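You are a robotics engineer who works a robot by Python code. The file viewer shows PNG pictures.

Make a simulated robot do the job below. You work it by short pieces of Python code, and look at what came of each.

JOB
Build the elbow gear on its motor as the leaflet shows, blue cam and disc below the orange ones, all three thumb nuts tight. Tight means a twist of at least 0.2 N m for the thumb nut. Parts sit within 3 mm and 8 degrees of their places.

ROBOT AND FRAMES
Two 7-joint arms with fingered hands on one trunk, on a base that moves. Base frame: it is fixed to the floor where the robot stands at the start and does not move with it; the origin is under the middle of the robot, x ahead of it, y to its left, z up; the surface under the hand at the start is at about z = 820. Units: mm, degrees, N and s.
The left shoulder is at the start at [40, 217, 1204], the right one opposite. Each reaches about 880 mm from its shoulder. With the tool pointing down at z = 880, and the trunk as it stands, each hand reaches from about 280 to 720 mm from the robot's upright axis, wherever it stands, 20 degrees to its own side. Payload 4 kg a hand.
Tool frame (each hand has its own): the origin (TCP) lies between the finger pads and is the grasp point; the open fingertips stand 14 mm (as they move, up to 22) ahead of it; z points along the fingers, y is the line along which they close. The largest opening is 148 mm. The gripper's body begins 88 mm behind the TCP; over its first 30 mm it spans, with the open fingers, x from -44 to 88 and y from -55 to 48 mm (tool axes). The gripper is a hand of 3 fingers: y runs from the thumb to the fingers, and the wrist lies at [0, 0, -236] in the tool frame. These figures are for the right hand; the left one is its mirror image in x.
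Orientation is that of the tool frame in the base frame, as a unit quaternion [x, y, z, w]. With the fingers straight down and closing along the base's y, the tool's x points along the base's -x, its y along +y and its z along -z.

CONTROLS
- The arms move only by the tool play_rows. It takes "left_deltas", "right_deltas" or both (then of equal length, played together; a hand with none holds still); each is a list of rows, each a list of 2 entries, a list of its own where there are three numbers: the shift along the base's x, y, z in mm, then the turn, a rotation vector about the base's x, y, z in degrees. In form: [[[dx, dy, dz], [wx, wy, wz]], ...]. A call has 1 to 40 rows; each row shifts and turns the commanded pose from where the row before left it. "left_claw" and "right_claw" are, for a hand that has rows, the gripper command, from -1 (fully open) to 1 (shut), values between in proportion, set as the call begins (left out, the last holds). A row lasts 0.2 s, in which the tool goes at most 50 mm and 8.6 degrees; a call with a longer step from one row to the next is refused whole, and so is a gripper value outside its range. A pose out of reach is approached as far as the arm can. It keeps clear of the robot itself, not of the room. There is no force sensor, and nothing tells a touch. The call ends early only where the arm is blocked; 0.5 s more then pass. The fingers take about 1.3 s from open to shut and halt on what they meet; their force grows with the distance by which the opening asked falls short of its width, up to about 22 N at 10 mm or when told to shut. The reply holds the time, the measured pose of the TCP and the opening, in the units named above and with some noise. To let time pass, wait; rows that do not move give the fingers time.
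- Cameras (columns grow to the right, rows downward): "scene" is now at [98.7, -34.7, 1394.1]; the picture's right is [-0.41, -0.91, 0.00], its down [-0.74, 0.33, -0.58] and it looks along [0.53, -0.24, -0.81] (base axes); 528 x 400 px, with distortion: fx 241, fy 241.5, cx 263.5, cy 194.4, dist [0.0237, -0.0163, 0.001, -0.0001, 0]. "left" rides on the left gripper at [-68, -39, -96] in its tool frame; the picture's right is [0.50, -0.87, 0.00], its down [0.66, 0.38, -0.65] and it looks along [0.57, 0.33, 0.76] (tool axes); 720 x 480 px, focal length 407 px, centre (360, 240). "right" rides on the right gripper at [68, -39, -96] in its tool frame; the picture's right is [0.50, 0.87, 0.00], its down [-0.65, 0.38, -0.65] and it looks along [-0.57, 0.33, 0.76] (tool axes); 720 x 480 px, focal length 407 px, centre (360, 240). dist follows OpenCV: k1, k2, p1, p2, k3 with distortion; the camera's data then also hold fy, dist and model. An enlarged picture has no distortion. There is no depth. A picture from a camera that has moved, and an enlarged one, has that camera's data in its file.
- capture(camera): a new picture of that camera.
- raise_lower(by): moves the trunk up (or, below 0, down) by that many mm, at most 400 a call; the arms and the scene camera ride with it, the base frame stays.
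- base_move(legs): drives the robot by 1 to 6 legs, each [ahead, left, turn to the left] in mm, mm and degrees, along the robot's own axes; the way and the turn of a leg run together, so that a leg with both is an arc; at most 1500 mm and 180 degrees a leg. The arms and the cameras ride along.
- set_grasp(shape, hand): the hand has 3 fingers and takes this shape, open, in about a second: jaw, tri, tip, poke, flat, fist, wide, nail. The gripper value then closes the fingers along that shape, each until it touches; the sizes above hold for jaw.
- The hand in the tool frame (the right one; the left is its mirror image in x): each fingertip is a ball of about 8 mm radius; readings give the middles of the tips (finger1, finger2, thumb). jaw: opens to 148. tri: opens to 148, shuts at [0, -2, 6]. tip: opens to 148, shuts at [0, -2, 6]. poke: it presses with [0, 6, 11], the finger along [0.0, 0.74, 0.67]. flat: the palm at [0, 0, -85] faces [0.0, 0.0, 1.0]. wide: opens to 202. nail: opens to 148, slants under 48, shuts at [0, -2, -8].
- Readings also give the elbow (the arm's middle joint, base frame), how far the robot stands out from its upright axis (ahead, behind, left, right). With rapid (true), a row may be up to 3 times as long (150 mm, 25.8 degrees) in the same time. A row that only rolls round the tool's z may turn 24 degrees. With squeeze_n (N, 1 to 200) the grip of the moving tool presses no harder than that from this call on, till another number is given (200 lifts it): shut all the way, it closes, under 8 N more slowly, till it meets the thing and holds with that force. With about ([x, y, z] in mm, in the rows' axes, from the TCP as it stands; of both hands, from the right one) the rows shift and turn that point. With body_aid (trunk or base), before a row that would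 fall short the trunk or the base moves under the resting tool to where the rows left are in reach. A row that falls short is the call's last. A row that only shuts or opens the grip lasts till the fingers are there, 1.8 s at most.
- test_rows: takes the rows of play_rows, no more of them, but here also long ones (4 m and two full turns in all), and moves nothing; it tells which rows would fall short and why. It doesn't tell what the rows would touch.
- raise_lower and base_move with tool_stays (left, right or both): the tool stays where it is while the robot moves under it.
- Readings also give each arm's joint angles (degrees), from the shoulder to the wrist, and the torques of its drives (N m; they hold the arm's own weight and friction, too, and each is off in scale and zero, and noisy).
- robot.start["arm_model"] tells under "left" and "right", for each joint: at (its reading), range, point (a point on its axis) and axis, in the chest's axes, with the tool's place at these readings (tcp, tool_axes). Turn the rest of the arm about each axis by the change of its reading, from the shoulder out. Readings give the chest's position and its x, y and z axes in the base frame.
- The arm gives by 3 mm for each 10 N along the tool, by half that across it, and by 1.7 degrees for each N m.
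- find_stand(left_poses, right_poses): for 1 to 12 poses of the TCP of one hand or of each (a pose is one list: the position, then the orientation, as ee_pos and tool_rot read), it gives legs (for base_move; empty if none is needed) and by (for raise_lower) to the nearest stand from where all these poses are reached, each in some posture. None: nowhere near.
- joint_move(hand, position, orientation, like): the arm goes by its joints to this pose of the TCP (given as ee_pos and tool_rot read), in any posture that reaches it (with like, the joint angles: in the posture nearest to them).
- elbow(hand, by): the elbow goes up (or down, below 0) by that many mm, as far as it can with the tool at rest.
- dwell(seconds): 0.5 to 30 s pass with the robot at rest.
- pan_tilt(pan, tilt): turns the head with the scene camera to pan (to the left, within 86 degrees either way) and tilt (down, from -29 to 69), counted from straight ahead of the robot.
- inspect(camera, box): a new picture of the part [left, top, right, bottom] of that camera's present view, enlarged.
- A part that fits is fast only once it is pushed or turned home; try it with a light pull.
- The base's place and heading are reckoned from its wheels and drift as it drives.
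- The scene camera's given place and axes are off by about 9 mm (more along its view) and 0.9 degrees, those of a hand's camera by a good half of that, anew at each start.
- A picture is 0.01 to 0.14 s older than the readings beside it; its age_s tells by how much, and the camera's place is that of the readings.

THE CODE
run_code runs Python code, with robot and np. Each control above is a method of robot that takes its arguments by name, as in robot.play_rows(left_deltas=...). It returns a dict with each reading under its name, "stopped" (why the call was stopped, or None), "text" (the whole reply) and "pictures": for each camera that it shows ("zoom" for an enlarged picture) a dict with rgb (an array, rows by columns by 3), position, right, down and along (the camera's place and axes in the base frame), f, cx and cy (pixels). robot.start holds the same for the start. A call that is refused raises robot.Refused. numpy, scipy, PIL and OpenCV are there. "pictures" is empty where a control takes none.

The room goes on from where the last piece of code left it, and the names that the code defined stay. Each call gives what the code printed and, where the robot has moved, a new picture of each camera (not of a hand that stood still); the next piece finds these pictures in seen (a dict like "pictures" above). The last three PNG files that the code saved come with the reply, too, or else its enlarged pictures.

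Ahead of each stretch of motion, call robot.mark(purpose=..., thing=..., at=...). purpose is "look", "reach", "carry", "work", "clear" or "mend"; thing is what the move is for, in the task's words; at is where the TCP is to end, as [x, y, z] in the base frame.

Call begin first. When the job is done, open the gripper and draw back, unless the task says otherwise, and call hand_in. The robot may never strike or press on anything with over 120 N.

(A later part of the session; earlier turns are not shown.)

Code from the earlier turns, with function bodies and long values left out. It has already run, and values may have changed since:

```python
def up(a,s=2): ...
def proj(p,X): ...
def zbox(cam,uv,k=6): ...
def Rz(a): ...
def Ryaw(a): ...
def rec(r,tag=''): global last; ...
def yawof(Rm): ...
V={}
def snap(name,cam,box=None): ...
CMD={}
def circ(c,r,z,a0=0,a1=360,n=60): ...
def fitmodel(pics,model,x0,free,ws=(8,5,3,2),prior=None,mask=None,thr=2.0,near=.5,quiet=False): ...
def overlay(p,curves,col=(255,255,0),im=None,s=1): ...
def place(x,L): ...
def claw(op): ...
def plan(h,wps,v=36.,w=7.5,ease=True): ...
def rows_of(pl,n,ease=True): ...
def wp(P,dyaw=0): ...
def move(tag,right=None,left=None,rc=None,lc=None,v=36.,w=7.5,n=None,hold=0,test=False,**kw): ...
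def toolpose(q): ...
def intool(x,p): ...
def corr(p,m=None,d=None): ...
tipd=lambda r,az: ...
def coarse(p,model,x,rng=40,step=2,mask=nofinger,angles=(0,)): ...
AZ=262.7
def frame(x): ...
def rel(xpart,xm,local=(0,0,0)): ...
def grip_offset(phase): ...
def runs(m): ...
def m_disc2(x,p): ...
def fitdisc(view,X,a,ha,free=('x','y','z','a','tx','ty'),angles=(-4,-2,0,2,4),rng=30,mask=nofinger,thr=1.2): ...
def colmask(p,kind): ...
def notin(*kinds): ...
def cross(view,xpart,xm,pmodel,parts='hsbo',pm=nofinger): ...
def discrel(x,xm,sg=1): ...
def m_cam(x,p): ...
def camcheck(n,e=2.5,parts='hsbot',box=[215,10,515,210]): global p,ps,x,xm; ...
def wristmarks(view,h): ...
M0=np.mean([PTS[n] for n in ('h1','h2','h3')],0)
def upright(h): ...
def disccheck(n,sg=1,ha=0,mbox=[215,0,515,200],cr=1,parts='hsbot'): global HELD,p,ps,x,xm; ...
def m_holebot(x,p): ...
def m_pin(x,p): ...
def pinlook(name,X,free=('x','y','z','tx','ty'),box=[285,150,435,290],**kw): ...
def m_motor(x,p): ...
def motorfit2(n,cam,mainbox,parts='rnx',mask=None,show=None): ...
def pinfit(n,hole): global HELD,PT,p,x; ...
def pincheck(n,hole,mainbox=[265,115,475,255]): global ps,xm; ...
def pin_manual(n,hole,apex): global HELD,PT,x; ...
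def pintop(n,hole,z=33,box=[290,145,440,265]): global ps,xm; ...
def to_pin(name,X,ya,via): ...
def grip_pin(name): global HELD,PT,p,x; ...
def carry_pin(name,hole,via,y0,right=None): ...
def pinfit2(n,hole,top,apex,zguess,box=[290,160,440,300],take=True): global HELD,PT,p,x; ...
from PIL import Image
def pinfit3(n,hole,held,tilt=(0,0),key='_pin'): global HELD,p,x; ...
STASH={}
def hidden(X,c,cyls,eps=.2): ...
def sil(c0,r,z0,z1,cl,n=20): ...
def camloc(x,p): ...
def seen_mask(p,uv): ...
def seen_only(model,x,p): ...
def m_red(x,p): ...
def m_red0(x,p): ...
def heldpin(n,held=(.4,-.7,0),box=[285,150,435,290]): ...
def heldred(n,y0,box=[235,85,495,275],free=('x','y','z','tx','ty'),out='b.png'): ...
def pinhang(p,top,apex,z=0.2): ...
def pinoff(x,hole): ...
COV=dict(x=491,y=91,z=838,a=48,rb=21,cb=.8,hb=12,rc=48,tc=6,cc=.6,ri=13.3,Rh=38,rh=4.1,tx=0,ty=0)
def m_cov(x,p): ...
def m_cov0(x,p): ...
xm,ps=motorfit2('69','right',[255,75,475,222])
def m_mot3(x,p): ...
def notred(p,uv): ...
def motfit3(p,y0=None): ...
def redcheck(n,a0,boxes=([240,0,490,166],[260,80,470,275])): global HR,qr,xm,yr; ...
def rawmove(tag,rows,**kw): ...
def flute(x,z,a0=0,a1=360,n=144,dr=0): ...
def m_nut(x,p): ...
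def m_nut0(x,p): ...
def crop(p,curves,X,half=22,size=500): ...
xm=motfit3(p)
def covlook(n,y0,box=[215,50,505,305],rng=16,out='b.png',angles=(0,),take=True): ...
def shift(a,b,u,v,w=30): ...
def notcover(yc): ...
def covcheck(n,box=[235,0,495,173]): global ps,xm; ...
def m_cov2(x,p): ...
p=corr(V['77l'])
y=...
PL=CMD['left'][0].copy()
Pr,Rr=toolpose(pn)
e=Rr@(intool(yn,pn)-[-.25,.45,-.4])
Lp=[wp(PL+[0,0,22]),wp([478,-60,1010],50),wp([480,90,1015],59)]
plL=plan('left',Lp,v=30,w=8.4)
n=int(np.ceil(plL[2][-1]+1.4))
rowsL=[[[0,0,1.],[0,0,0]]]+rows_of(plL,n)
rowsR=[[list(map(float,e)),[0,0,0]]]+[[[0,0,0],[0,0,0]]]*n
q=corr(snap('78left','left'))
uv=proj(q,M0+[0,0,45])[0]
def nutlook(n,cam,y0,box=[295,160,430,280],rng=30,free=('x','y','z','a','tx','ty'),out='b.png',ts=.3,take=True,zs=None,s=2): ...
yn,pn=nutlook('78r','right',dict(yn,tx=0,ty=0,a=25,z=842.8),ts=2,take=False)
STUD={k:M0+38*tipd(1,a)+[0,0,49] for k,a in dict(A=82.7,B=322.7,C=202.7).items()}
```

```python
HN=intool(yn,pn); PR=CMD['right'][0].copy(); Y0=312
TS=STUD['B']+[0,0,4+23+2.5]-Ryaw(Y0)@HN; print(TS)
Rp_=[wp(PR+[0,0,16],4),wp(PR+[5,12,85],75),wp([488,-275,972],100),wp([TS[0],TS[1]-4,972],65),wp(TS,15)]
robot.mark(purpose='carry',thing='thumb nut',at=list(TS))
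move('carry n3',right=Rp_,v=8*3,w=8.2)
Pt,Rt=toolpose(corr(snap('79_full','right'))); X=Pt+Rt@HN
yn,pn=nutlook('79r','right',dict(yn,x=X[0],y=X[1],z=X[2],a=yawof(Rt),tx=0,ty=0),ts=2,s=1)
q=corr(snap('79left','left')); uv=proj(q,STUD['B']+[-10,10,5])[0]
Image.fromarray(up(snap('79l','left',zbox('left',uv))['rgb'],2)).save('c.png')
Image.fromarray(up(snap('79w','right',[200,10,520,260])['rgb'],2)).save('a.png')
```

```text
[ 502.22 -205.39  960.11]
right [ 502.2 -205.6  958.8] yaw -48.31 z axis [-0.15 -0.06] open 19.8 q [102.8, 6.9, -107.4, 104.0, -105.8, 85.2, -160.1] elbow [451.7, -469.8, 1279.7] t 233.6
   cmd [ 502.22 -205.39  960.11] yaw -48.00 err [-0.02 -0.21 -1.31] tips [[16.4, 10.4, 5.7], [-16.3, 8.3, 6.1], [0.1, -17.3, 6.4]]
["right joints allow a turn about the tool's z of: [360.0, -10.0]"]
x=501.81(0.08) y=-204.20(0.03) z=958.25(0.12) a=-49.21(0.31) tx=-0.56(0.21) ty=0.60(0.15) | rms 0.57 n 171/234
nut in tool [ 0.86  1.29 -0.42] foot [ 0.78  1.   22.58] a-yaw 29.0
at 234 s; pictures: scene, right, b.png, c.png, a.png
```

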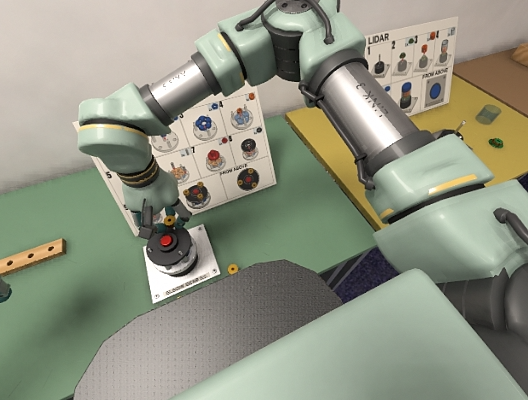

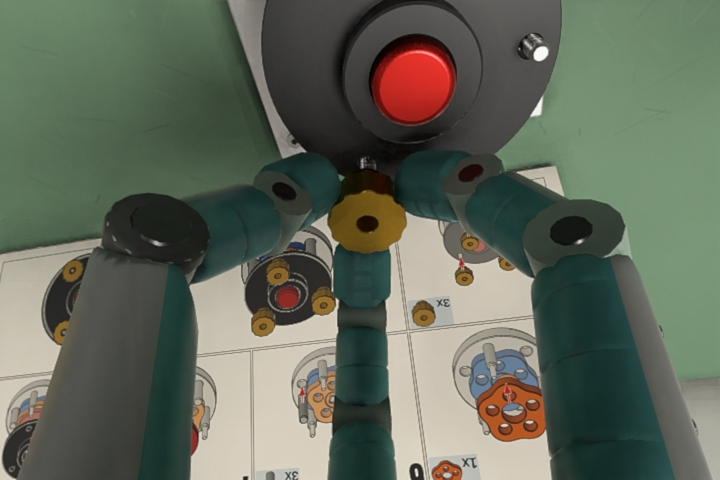

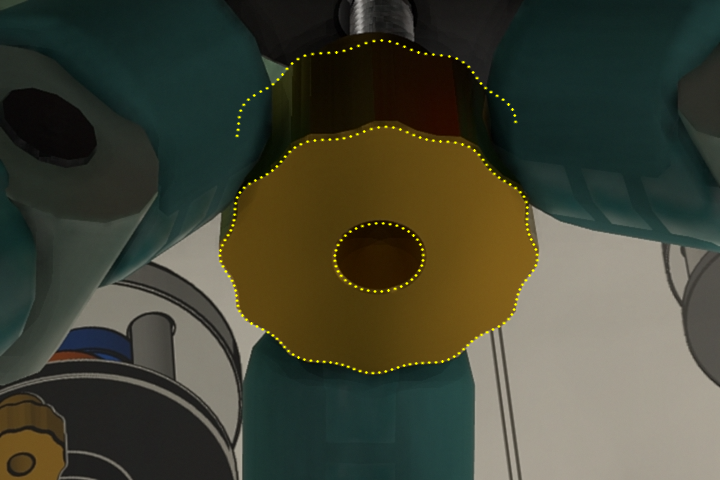

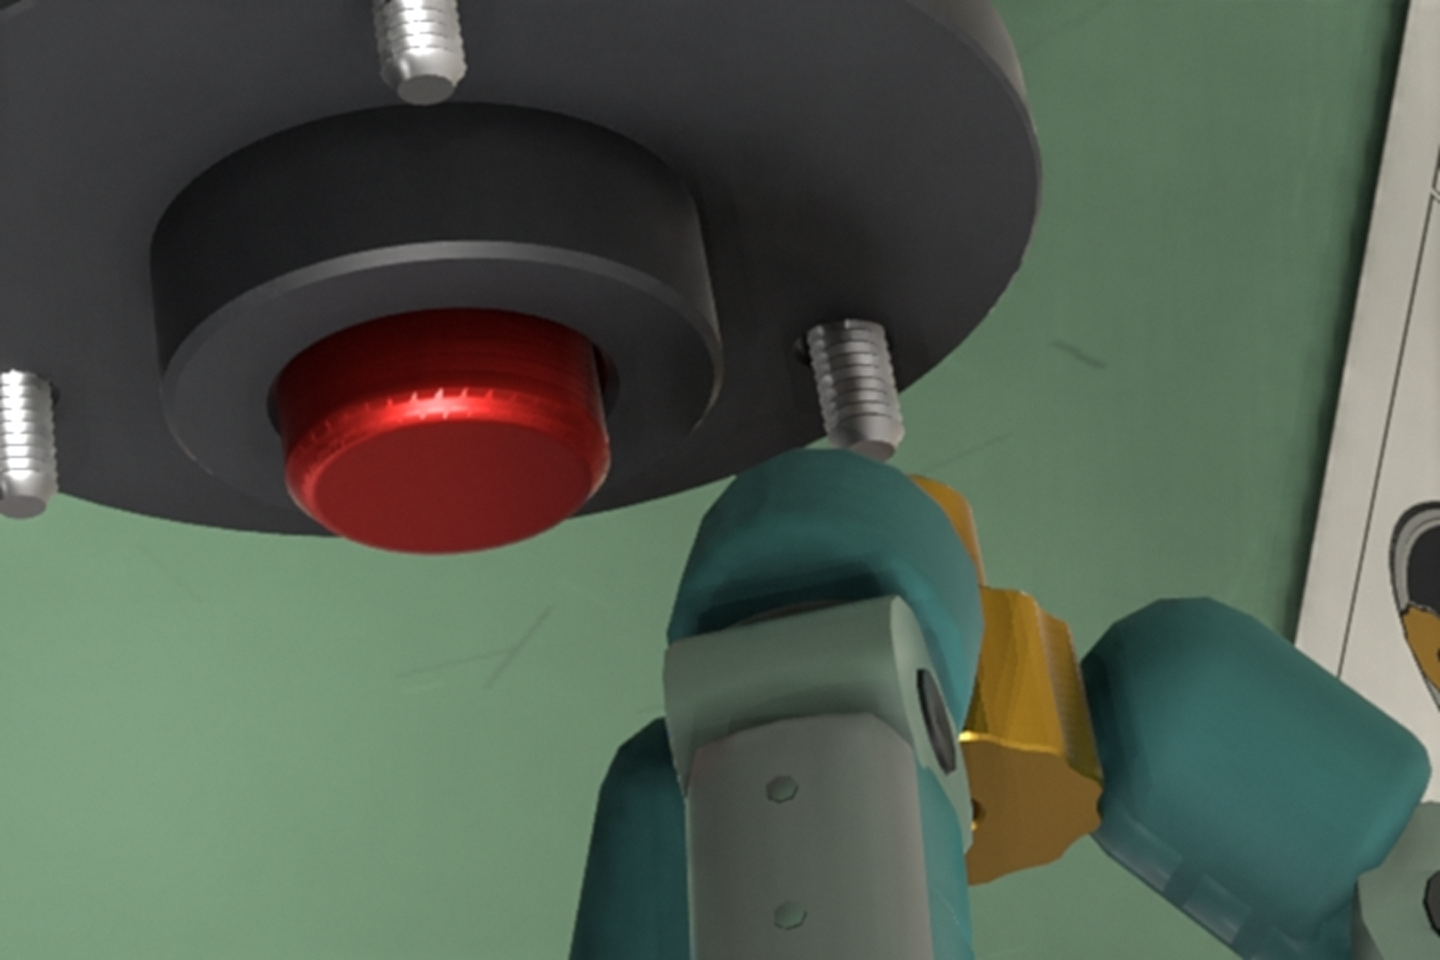

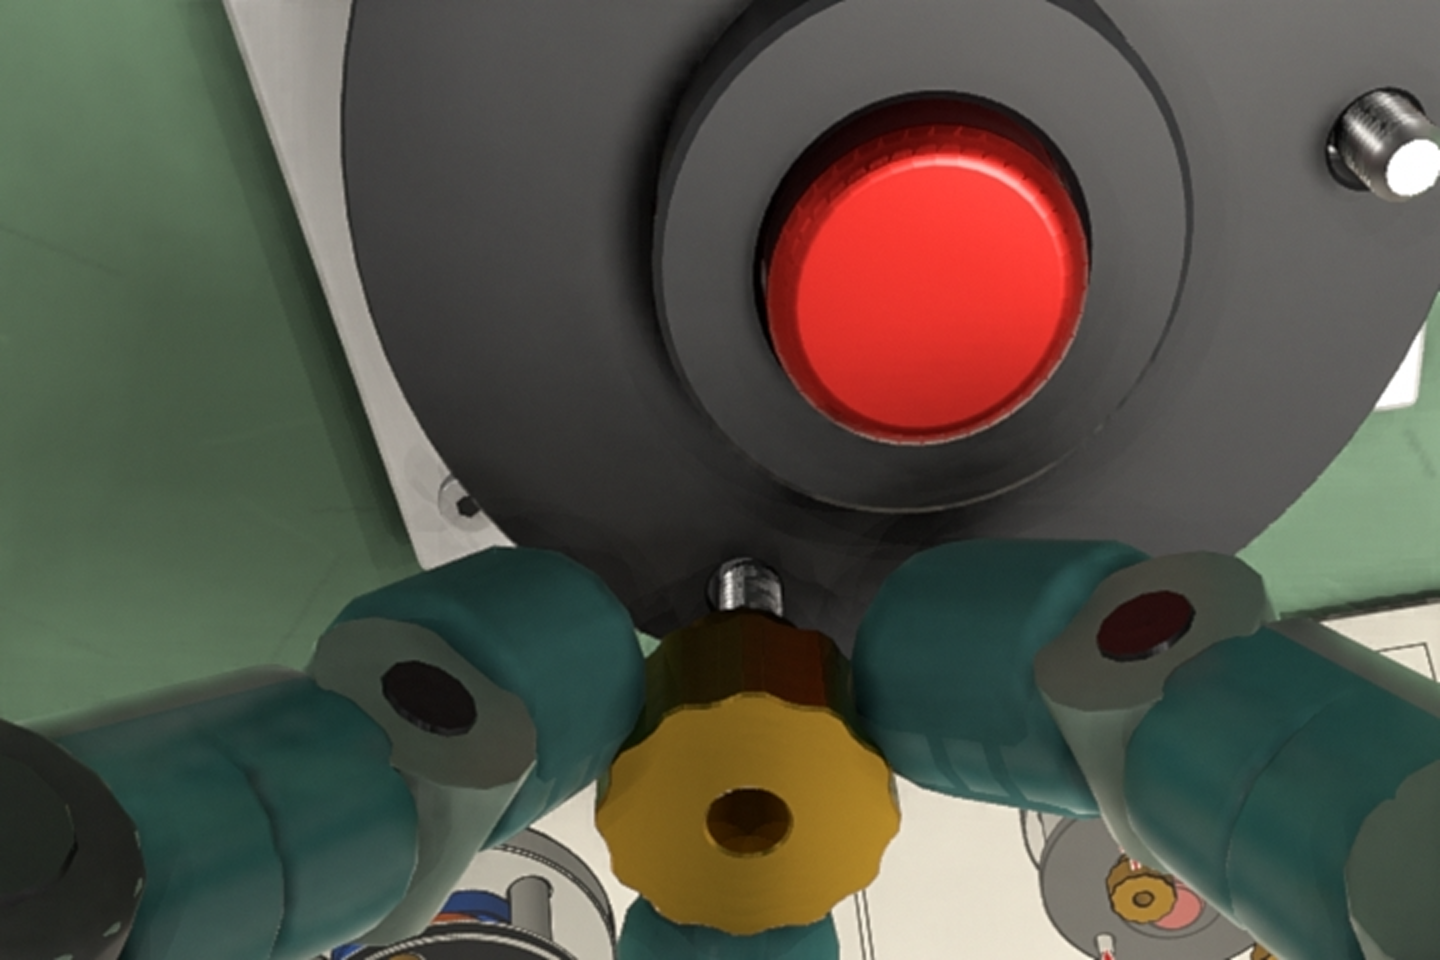

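```python
ASM=dict(x=M0[0],y=M0[1],z=M0[2],a=AZ,tx=0,ty=0,cx=-0.08,cy=-0.4,zt=51.2,nuts={},cur='B')
SAZ=dict(B=60,A=180,C=300)   # local azimuth from h1
def m_asm(x,p):
    cl,az=camloc(x,p); c0=np.array([x['cx'],x['cy']]); zt=x['zt']; zf=zt-12
    L=[circ(c0,21.05-.8,zt,n=90),circ(c0,47.35-.3,zf-.3,n=220)]
    cyls=[(*c0,21.05,zf,zt-.9),(*c0,12,zt,58.5)]
    for k,a in SAZ.items():
        c=38*tipd(1,a)[:2]
        if k in x['nuts']: h=x['nuts'][k]; cyls+=[(*c,13.3,h+10.5,h+23.5),(*c,7.8,h-.5,h+11)]
        if k not in x['nuts']: L+=[circ(c,2.0,49,n=50)]
        if k==x['cur'] or k not in x['nuts']: L+=sil(c,2.92,zf+.5,47,cl,24)
    STASH['last']=(L,cl,cyls); return place(x,L)
def asmfit(n,cam,cur,nuts,box=None,y0=None,out='a.png',rng=16):
    q=corr(snap(n+'_full',cam)); y=dict(y0 or ASM,cur=cur,nuts=nuts)
    if box is None:
        uv=proj(q,place(y,[circ((0,0),48,39,n=40)])[0]); l,t=np.maximum(uv.min(0)-6,0); r,b=np.minimum(uv.max(0)+6,[720,480]); box=[int(l),int(t),int(r),int(b)]
    p=corr(snap(n+'_asm',cam,box)); vs=[p]
    for k in 'ABC':
        uv=proj(q,STUD[k]-[0,0,5])[0]
        if 15<uv[0]<705 and 15<uv[1]<465 and (k==cur or k not in nuts): vs.append(corr(snap(n+'_'+k,cam,zbox(cam,uv))))
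    y=coarse(p,lambda x,p:seen_only(m_asm,x,p),y,rng=rng,step=1)
    y=fitmodel([p],m_asm,y,['x','y','z'],ws=(6,4,3),mask=seen_mask,thr=1,quiet=True)
    y=fitmodel(vs,m_asm,y,['x','y','z','a','tx','ty','cx','cy'],ws=(5,4,3,2),mask=seen_mask,thr=1,prior=dict(tx=(0,.1),ty=(0,.1),a=(AZ,.12),cx=(ASM['cx'],.1),cy=(ASM['cy'],.1)))
    Image.fromarray(overlay(p,seen_only(m_asm,y,p),s=2)).save(out); return y,vs
def nutoff(yn,xa,k):
    d,a,t=rel(yn,xa,(0,0,-23)); d[:2]-=(STUD[k]-M0)[:2]; dt=rel(yn,xa)[0]; dt[:2]-=(STUD[k]-M0)[:2]
    print('foot off',d,'top off',dt,'tilt',t,'angle',round(a%30,1)); return d,t,a
xa,vs=asmfit('79','right','B',dict(B=53))
d,t,a=nutoff(yn,xa,'B')
Image.fromarray(np.hstack([overlay(v,seen_only(m_asm,xa,v)) for v in vs[1:]])).save('b.png')
```

```text
x=472.05(0.06) y=-180.83(0.03) z=882.29(0.04) a=263.06(0.05) tx=-0.07(0.04) ty=0.05(0.06) cx=-0.12(0.01) cy=0.08(0.03) | rms 0.49 n 436/1662
foot off [-0.91 -0.82 52.96] top off [-0.68 -0.62 75.96] tilt [-0.48  0.55] angle 10.4
at 234 s; pictures: a.png, b.png
```

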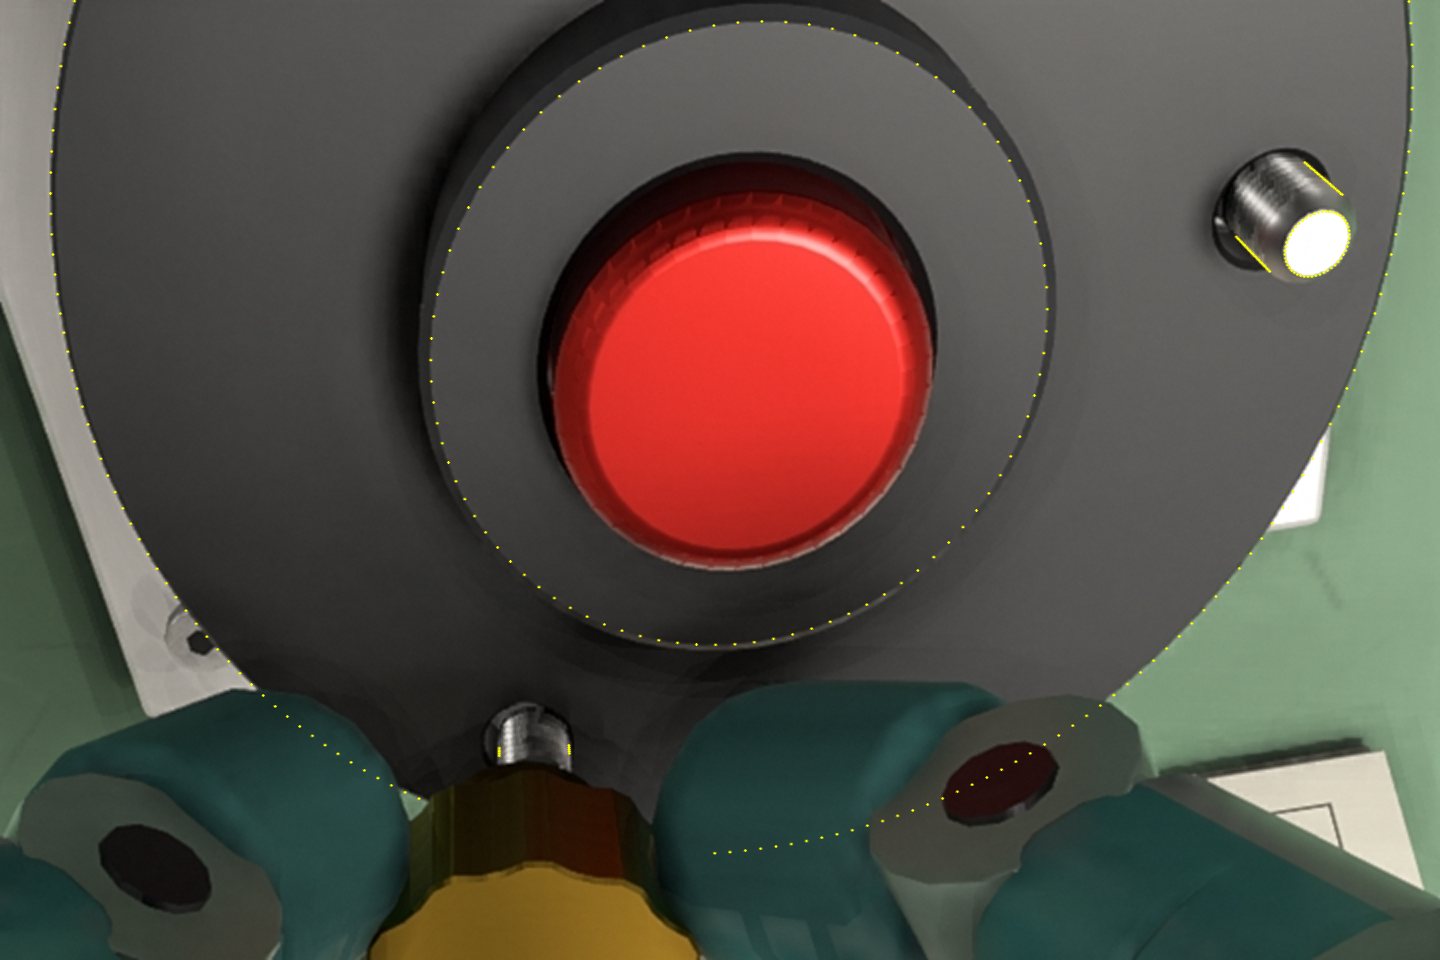

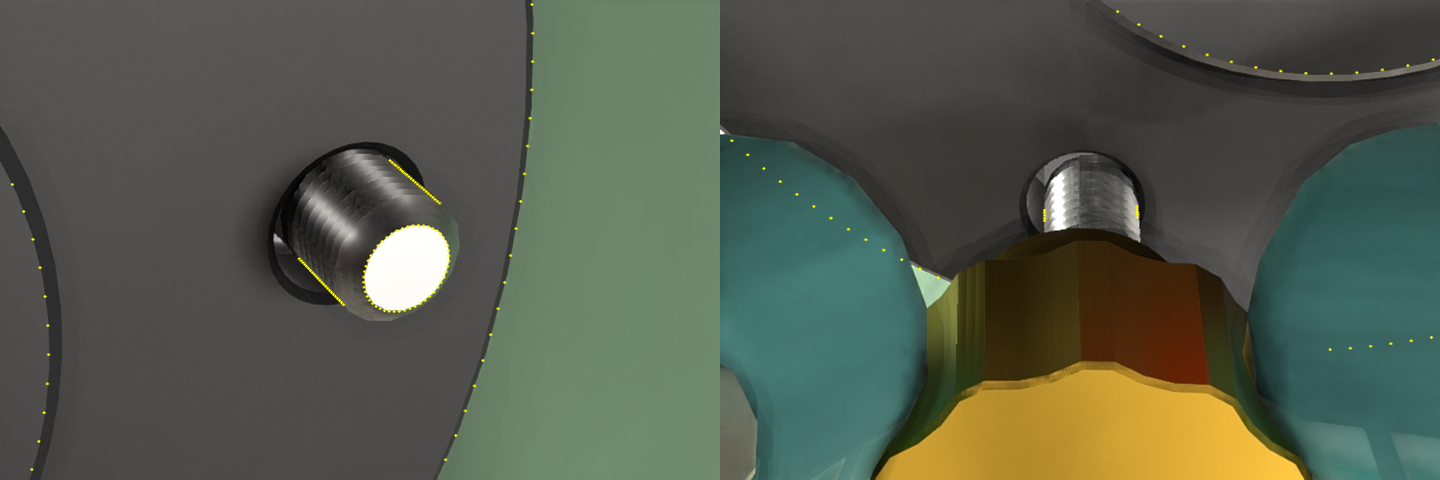

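```python
PR=CMD['right'][0].copy()
move('nut on stud',right=[wp(PR+[0.9,1.2,-2]),wp(PR+[0.9,1.2,-6.5])],v=2.2)
def nutcheck(n,cam,k,nuts,s=1,ts=2,ay=None):
    global yn,pn,xa,HN,vs
    q=corr(snap(n+'_full',cam)); Pt,Rt=toolpose(q); X=Pt+Rt@HN
    yn,pn=nutlook(n+'n',cam,dict(yn,x=X[0],y=X[1],z=X[2],a=yawof(Rt),tx=0,ty=0),ts=ts,s=s); HN=intool(yn,pn)
    xa,vs=asmfit(n,cam,k,dict(nuts,**{k:yn['z']-23-M0[2]})); d,t,a=nutoff(yn,xa,k)
    Pm,Rm=frame(xa); B=Rz(AZ)@Rm.T; T=B@(Pt-Pm); T[:2]-=(STUD[k]-M0)[:2]; print('TCP off',T); return d,T,a
d,T,a=nutcheck('80','right','B',{})
def side(n,k,out='c.png',dz=8):
    q=corr(snap(n+'left','left')); uv=proj(q,STUD[k]+[0,0,dz])[0]
    Image.fromarray(snap(n+'l','left',zbox('left',uv))['rgb']).save(out)
side('80','B')
```

```text
right [ 503.8 -203.5  952.6] yaw -48.41 z axis [-0.15 -0.06] open 19.8 q [102.1, 6.5, -107.8, 103.6, -106.3, 84.6, -159.7] elbow [450.3, -469.4, 1273.0] t 234.8
   cmd [ 503.12 -204.19  953.61] yaw -48.00 err [ 0.68  0.69 -1.01] tips [[17.0, 9.9, 6.2], [-16.3, 8.3, 6.1], [0.1, -17.3, 6.4]]
["right joints allow a turn about the tool's z of: [360.0, -10.0]"]
x=503.64(0.07) y=-201.96(0.03) z=952.00(0.11) a=-48.69(0.28) tx=-1.13(0.20) ty=0.29(0.14) | rms 0.55 n 166/234
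nut in tool [ 1.04  1.21 -0.42] foot [ 0.72  0.85 22.58] a-yaw 29.6
x=473.79(0.09) y=-180.46(0.04) z=882.74(0.04) a=262.75(0.10) tx=-0.05(0.04) ty=0.06(0.07) cx=-0.23(0.02) cy=-0.34(0.06) | rms 0.46 n 321/1662
foot off [-0.57  1.   46.28] top off [-0.48  1.44 69.27] tilt [-1.08  0.23] angle 11.3
TCP off [-0.69 -0.14 68.85]
at 235 s; pictures: scene, right, b.png, a.png, c.png
```

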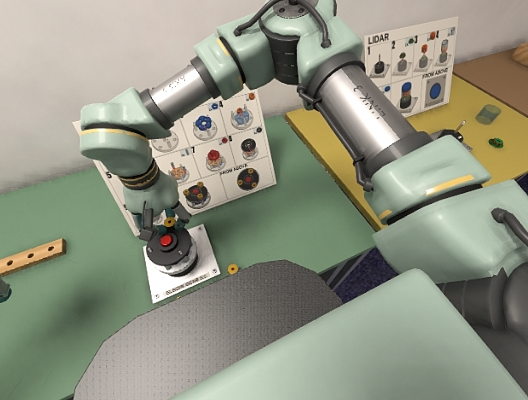

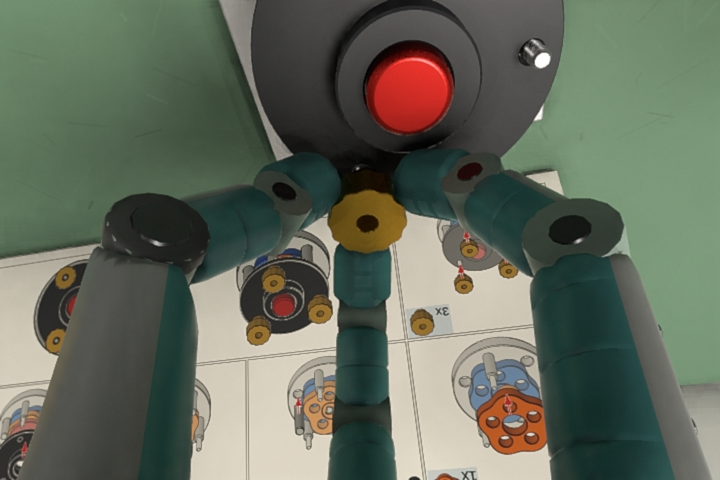

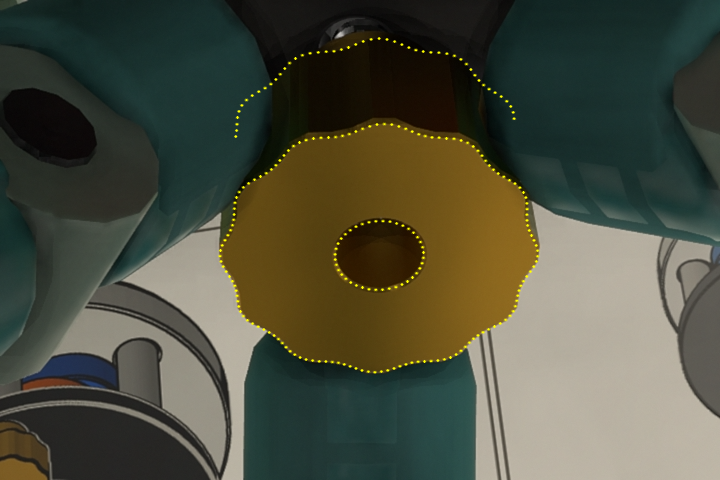

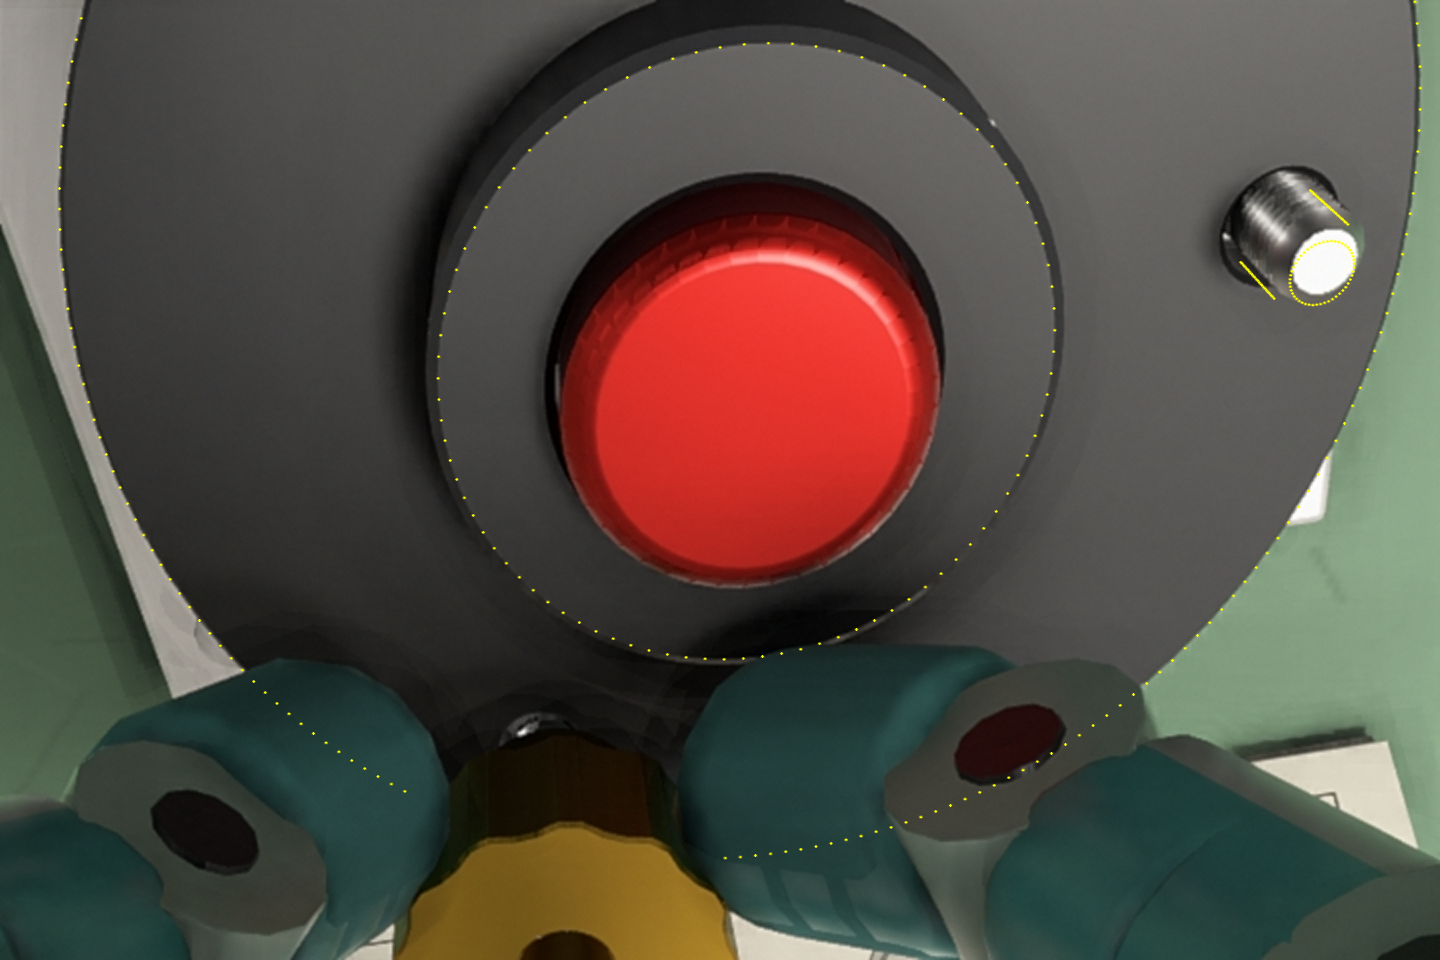

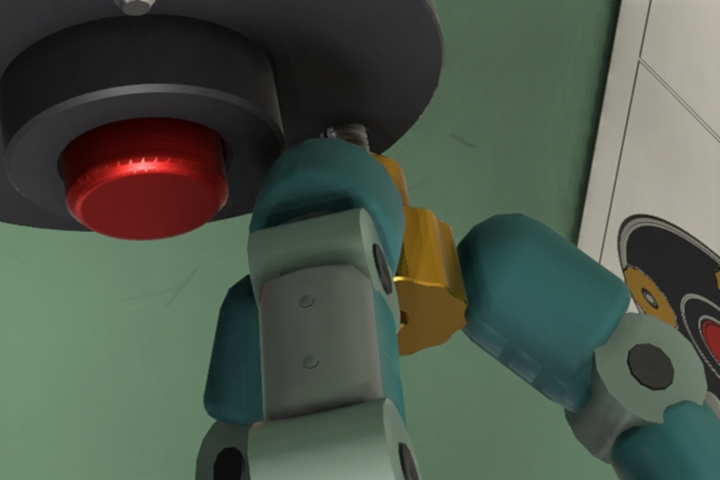

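```python
ASM.update(cx=-.12,cy=.05)
PR=CMD['right'][0].copy()
move('nut down',right=[wp(PR+[0.2,-0.5,-2.5])],n=2)
d,T,a=nutcheck('81','right','B',{}); side('81','B')
print(last['right_joint torques'] if 'right_joint torques' in last else last.keys())
```

```text
right [ 504.  -203.6  950.1] yaw -48.41 z axis [-0.15 -0.06] open 19.8 q [102.0, 6.5, -108.0, 103.4, -106.4, 84.6, -159.8] elbow [450.5, -466.5, 1274.3] t 235.5
   cmd [ 503.32 -204.69  951.11] yaw -48.00 err [ 0.68  1.09 -1.01] tips [[17.1, 9.1, 5.8], [-16.3, 8.3, 6.1], [0.1, -18.3, 5.7]]
["right joints allow a turn about the tool's z of: [360.0, -10.0]"]
x=503.27(0.07) y=-202.95(0.03) z=950.26(0.11) a=-48.46(0.27) tx=-1.79(0.19) ty=0.76(0.14) | rms 0.54 n 165/234
nut in tool [ 1.07  1.14 -0.4 ] foot [ 0.72  0.44 22.58] a-yaw 29.9
x=472.74(0.08) y=-181.09(0.03) z=882.67(0.04) a=262.86(0.09) tx=-0.08(0.04) ty=-0.07(0.06) cx=-0.13(0.02) cy=0.22(0.06) | rms 0.42 n 395/1662
foot off [-0.01  0.29 44.53] top off [ 0.32  0.98 67.52] tilt [-1.7   0.83] angle 11.4
TCP off [ 0.17 -0.58 67.12]
[20.06, 0.25, 4.32, -1.11, -0.12, -0.4, -0.07]
at 236 s; pictures: scene, b.png, a.png, c.png
```

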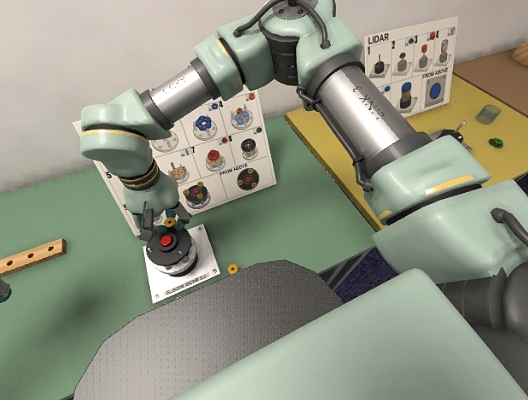

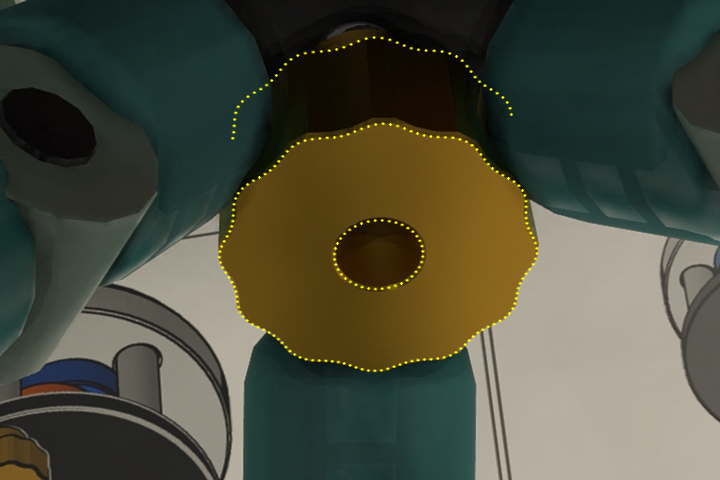

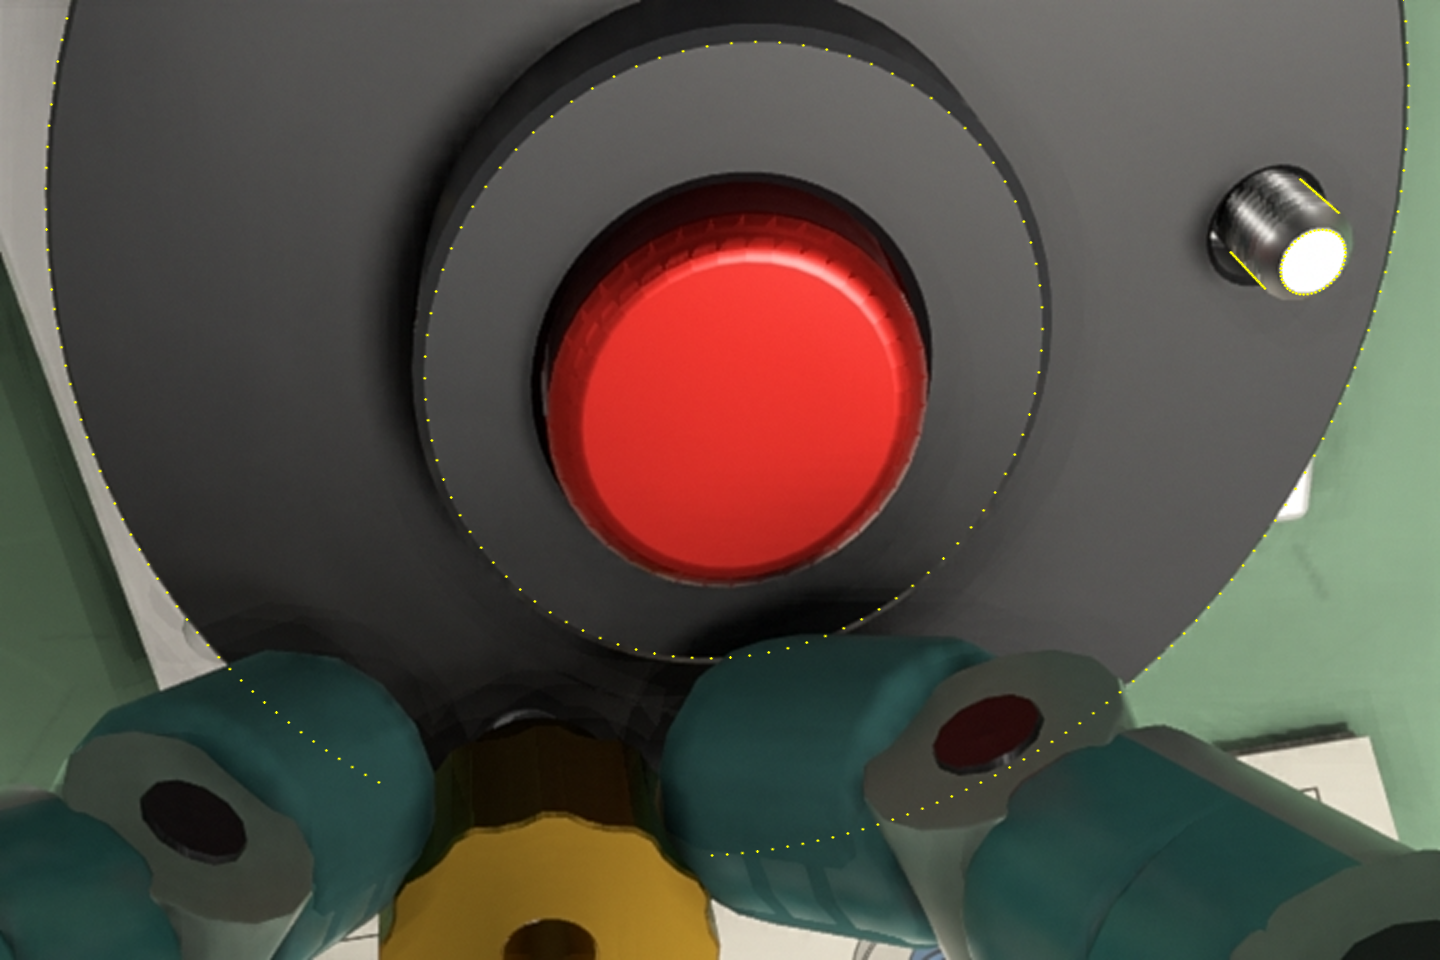

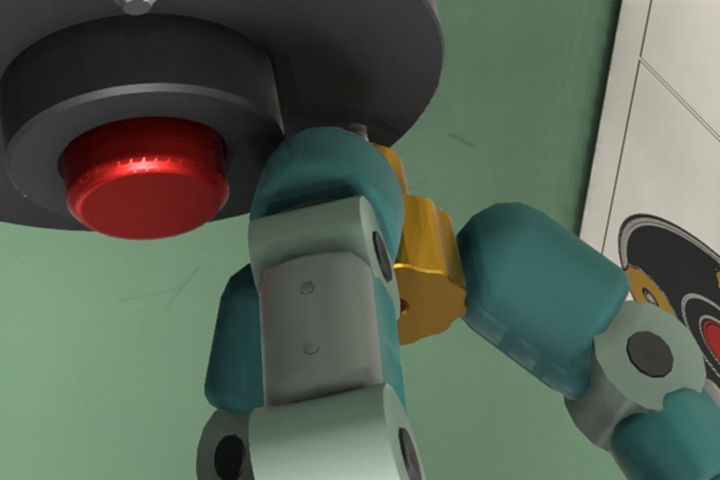

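```python
Z=[[0,0,0],[0,0,0]]
robot.mark(purpose='work',thing='thumb nut',at=list(CMD['right'][0]+[0,0,3]))
t0=last['time'] if 'time' in last else None
rawmove('open, up',dict(right=[Z,[[0,0.2,3.0],[0,0,0]]]),right_claw=claw(32))
HN=HN+[-.5,-.5,3]
d,T,a=nutcheck('82','right','B',{},ts=1); side('82','B')
print([k for k in last if k not in('pictures','text')])
```

```text
right [ 503.2 -202.9  951.4] yaw -48.41 z axis [-0.15 -0.06] open 32.1 q [102.2, 6.6, -107.8, 103.7, -106.2, 84.7, -159.7] elbow [450.3, -466.8, 1273.8] t 237.0
   cmd [ 503.32 -204.49  954.11] yaw -48.00 err [-0.12  1.59 -2.71] tips [[21.4, 12.1, 5.9], [-21.1, 12.0, 5.8], [-0.3, -23.5, 5.7]] tq [20.48, 1.39, 4.19, -0.12, 0.13, 0.17, -0.05]
["right joints allow a turn about the tool's z of: [360.0, -10.0]"]
x=502.67(0.06) y=-202.67(0.02) z=949.29(0.09) a=-48.65(0.21) tx=-0.57(0.14) ty=-0.74(0.11) | rms 0.51 n 231/234
nut in tool [0.77 0.75 3.27] foot [ 0.34  0.85 26.27] a-yaw 29.6
x=472.24(0.08) y=-179.99(0.03) z=882.94(0.04) a=262.89(0.09) tx=-0.07(0.03) ty=0.07(0.05) cx=-0.13(0.01) cy=0.25(0.06) | rms 0.42 n 408/1662
foot off [ 0.37 -0.03 43.37] top off [ 0.04  0.18 66.36] tilt [-0.51 -0.81] angle 11.1
TCP off [-0.01 -0.91 69.63]
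['stopped', 'clock', 'left_ee_pos', 'left_tool_rot', 'left_opening', 'left_shape', 'left_fingertips', 'left_joint angles', 'left_joint torques', 'left_elbow', 'right_ee_pos', 'right_tool_rot', 'right_opening', 'right_shape', 'right_fingertips', 'right_joint angles', 'right_joint torques', 'right_elbow', "right joints allow a turn about the tool's z of", 'trunk travel left (down, up)', 'robot x, y, heading', 'stands out', 'chest position', 'chest axes', 'head pan, tilt']
at 237 s; pictures: scene, right, b.png, a.png, c.png
```

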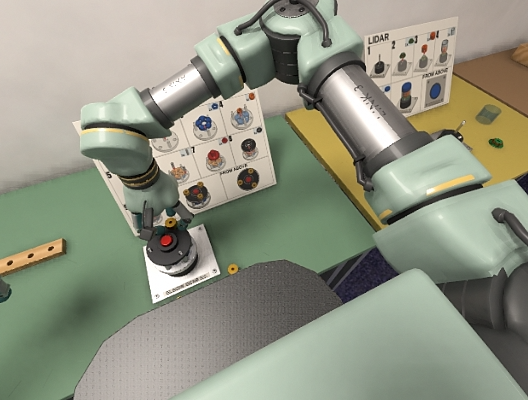

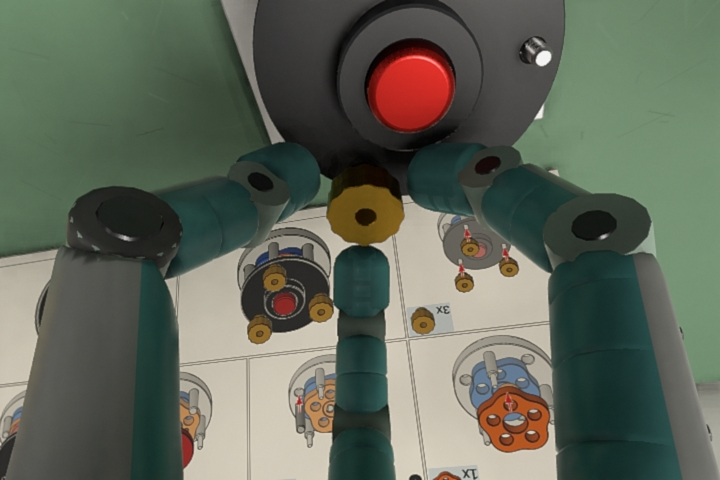

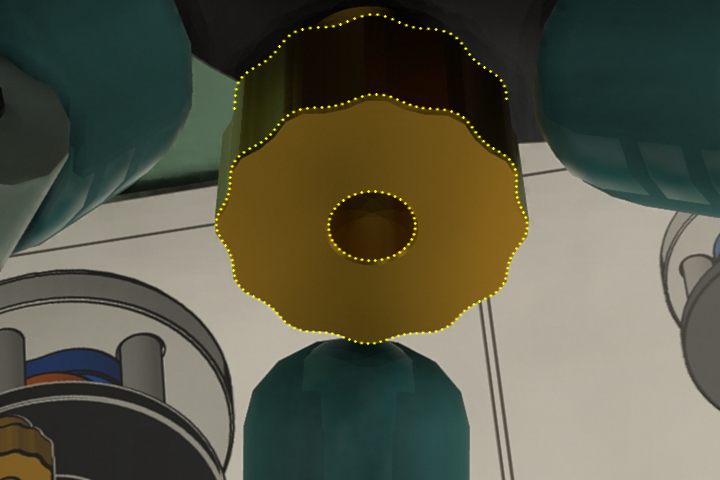

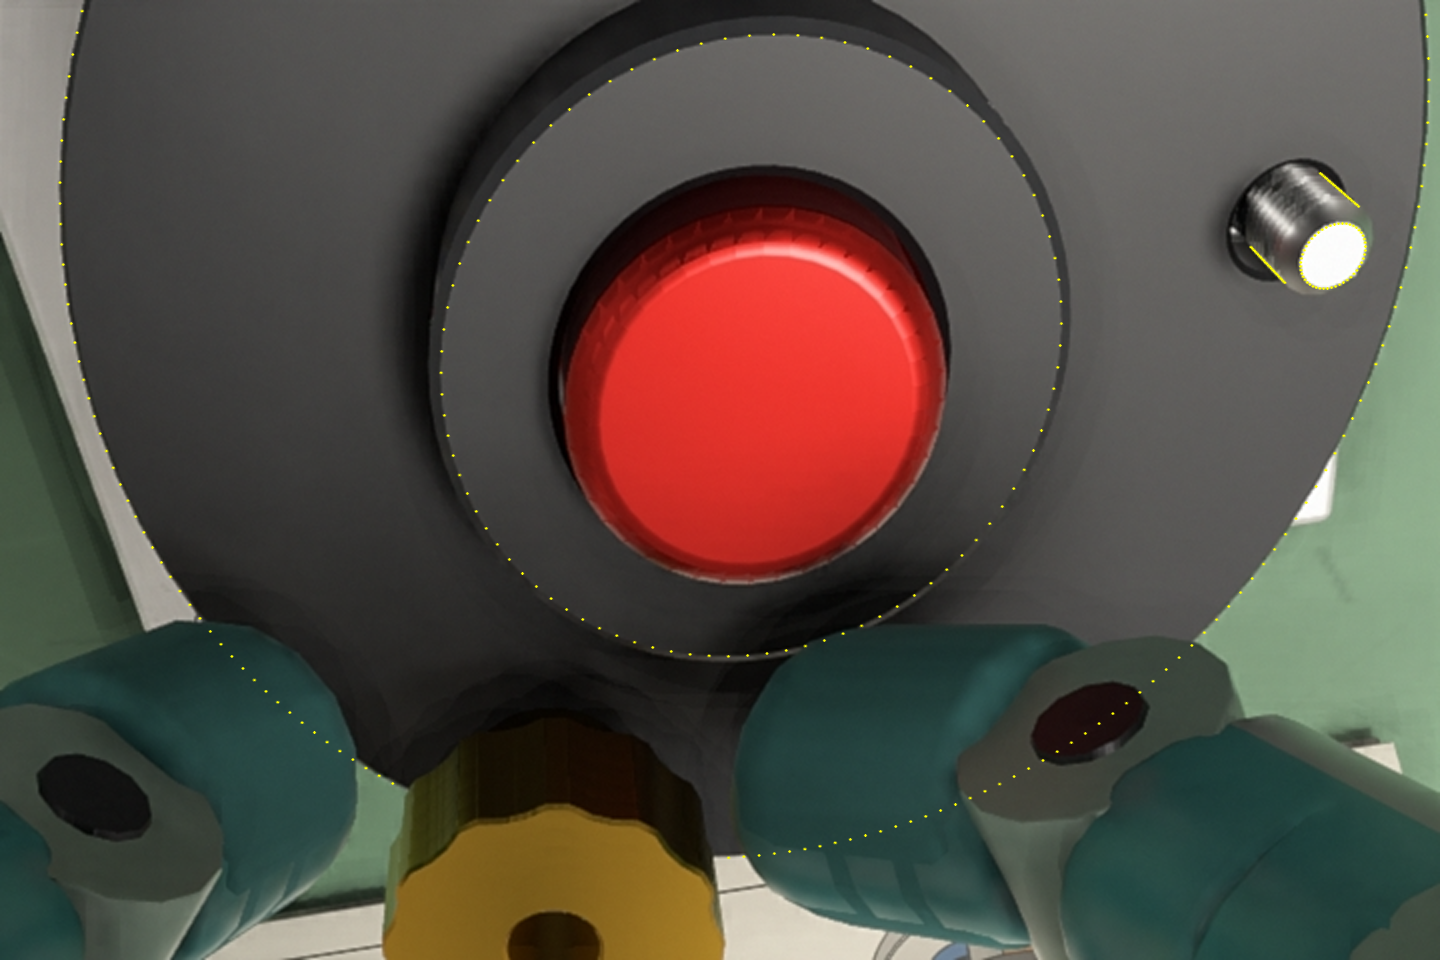

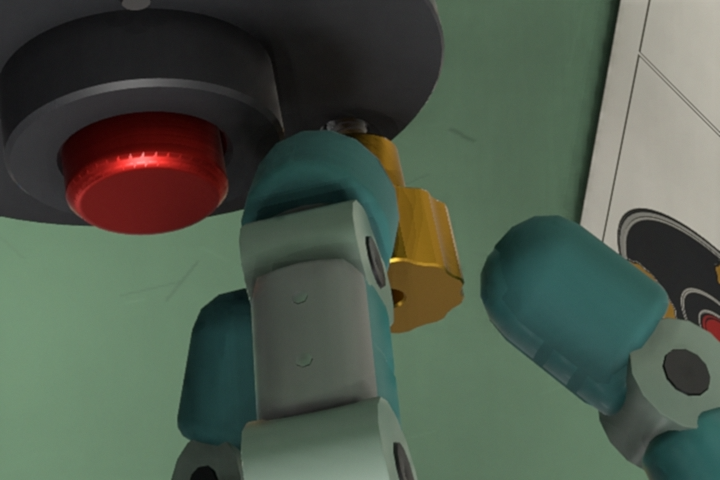

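```python
def roll(deg,step=24.):
    n=int(np.ceil(abs(deg)/step-1e-9)); return [[[0,0,0],[0,0,deg/n]]]*n
c0=last['clock']
rawmove('close',dict(right=[Z]),right_claw=1,squeeze_n=4); print('closing took',last['clock']-c0)
Image.fromarray(snap('83n','right',[295,160,430,280])['rgb']).save('a.png')
print(robot.test_rows(right_deltas=roll(-336,23.9))['text'],len(roll(-335)))
if last['right_opening']<24:
    c0=last['clock']; rawmove('stroke',dict(right=roll(-334.6,23.9))); print('stroke took',last['clock']-c0)
    d,T,a=nutcheck('83','right','B',{},ts=1); side('83','B')
```

```text
right [ 503.2 -202.4  951.1] yaw -48.41 z axis [-0.15 -0.06] open 21.6 q [102.2, 6.5, -107.8, 103.6, -106.2, 84.7, -159.7] elbow [450.3, -466.8, 1273.8] t 238.1
   cmd [ 503.32 -204.49  954.11] yaw -48.00 err [-0.12  2.09 -3.01] tips [[16.4, 8.9, 6.4], [-16.1, 9.2, 5.6], [-0.7, -18.8, 5.4]] tq [20.58, 1.06, 3.86, -0.02, 0.13, -0.09, -0.01]
["right joints allow a turn about the tool's z of: [360.0, -10.0]"]
closing took 1.0999999999999943
every row is in reach
right fingertips at the last pose, as now bent (base frame): [[492.0, -189.0, 947.0], [521.0, -202.0, 947.0], [495.0, -221.0, 947.0]] 14
right [ 504.4 -204.1  952.4] yaw -22.84 z axis [-0.09  0.14] open 22.6 q [76.2, 7.5, -76.2, 103.7, -149.2, 131.6, 150.5] elbow [448.3, -472.7, 1127.3] t 241.6
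   cmd [ 503.32 -204.49  954.11] yaw -22.60 err [ 1.08  0.39 -1.71] tips [[16.1, 9.6, 5.0], [-16.1, 9.2, 5.6], [-0.4, -17.7, 4.7]] tq [19.94, -1.38, 3.54, 1.34, 0.31, 0.31, -0.03]
["right joints allow a turn about the tool's z of: [30.0, -340.0]"]
stroke took 3.5
x=503.34(0.08) y=-202.63(0.02) z=947.55(0.11) a=-10.61(0.26) tx=0.13(0.21) ty=-1.12(0.13) | rms 0.51 n 156/234
nut in tool [0.42 0.5  3.6 ] foot [-0.01  0.68 26.59] a-yaw 12.3
x=473.11(0.08) y=-179.86(0.04) z=882.04(0.04) a=262.84(0.09) tx=-0.03(0.04) ty=-0.03(0.05) cx=-0.28(0.02) cy=0.20(0.06) | rms 0.40 n 408/1662
foot off [ 0.41  0.21 42.49] top off [-0.03  0.15 65.48] tilt [ 0.16 -1.09] angle 19.2
TCP off [ 0.18 -0.49 69.08]
at 242 s; pictures: scene, right, b.png, a.png, c.png
```

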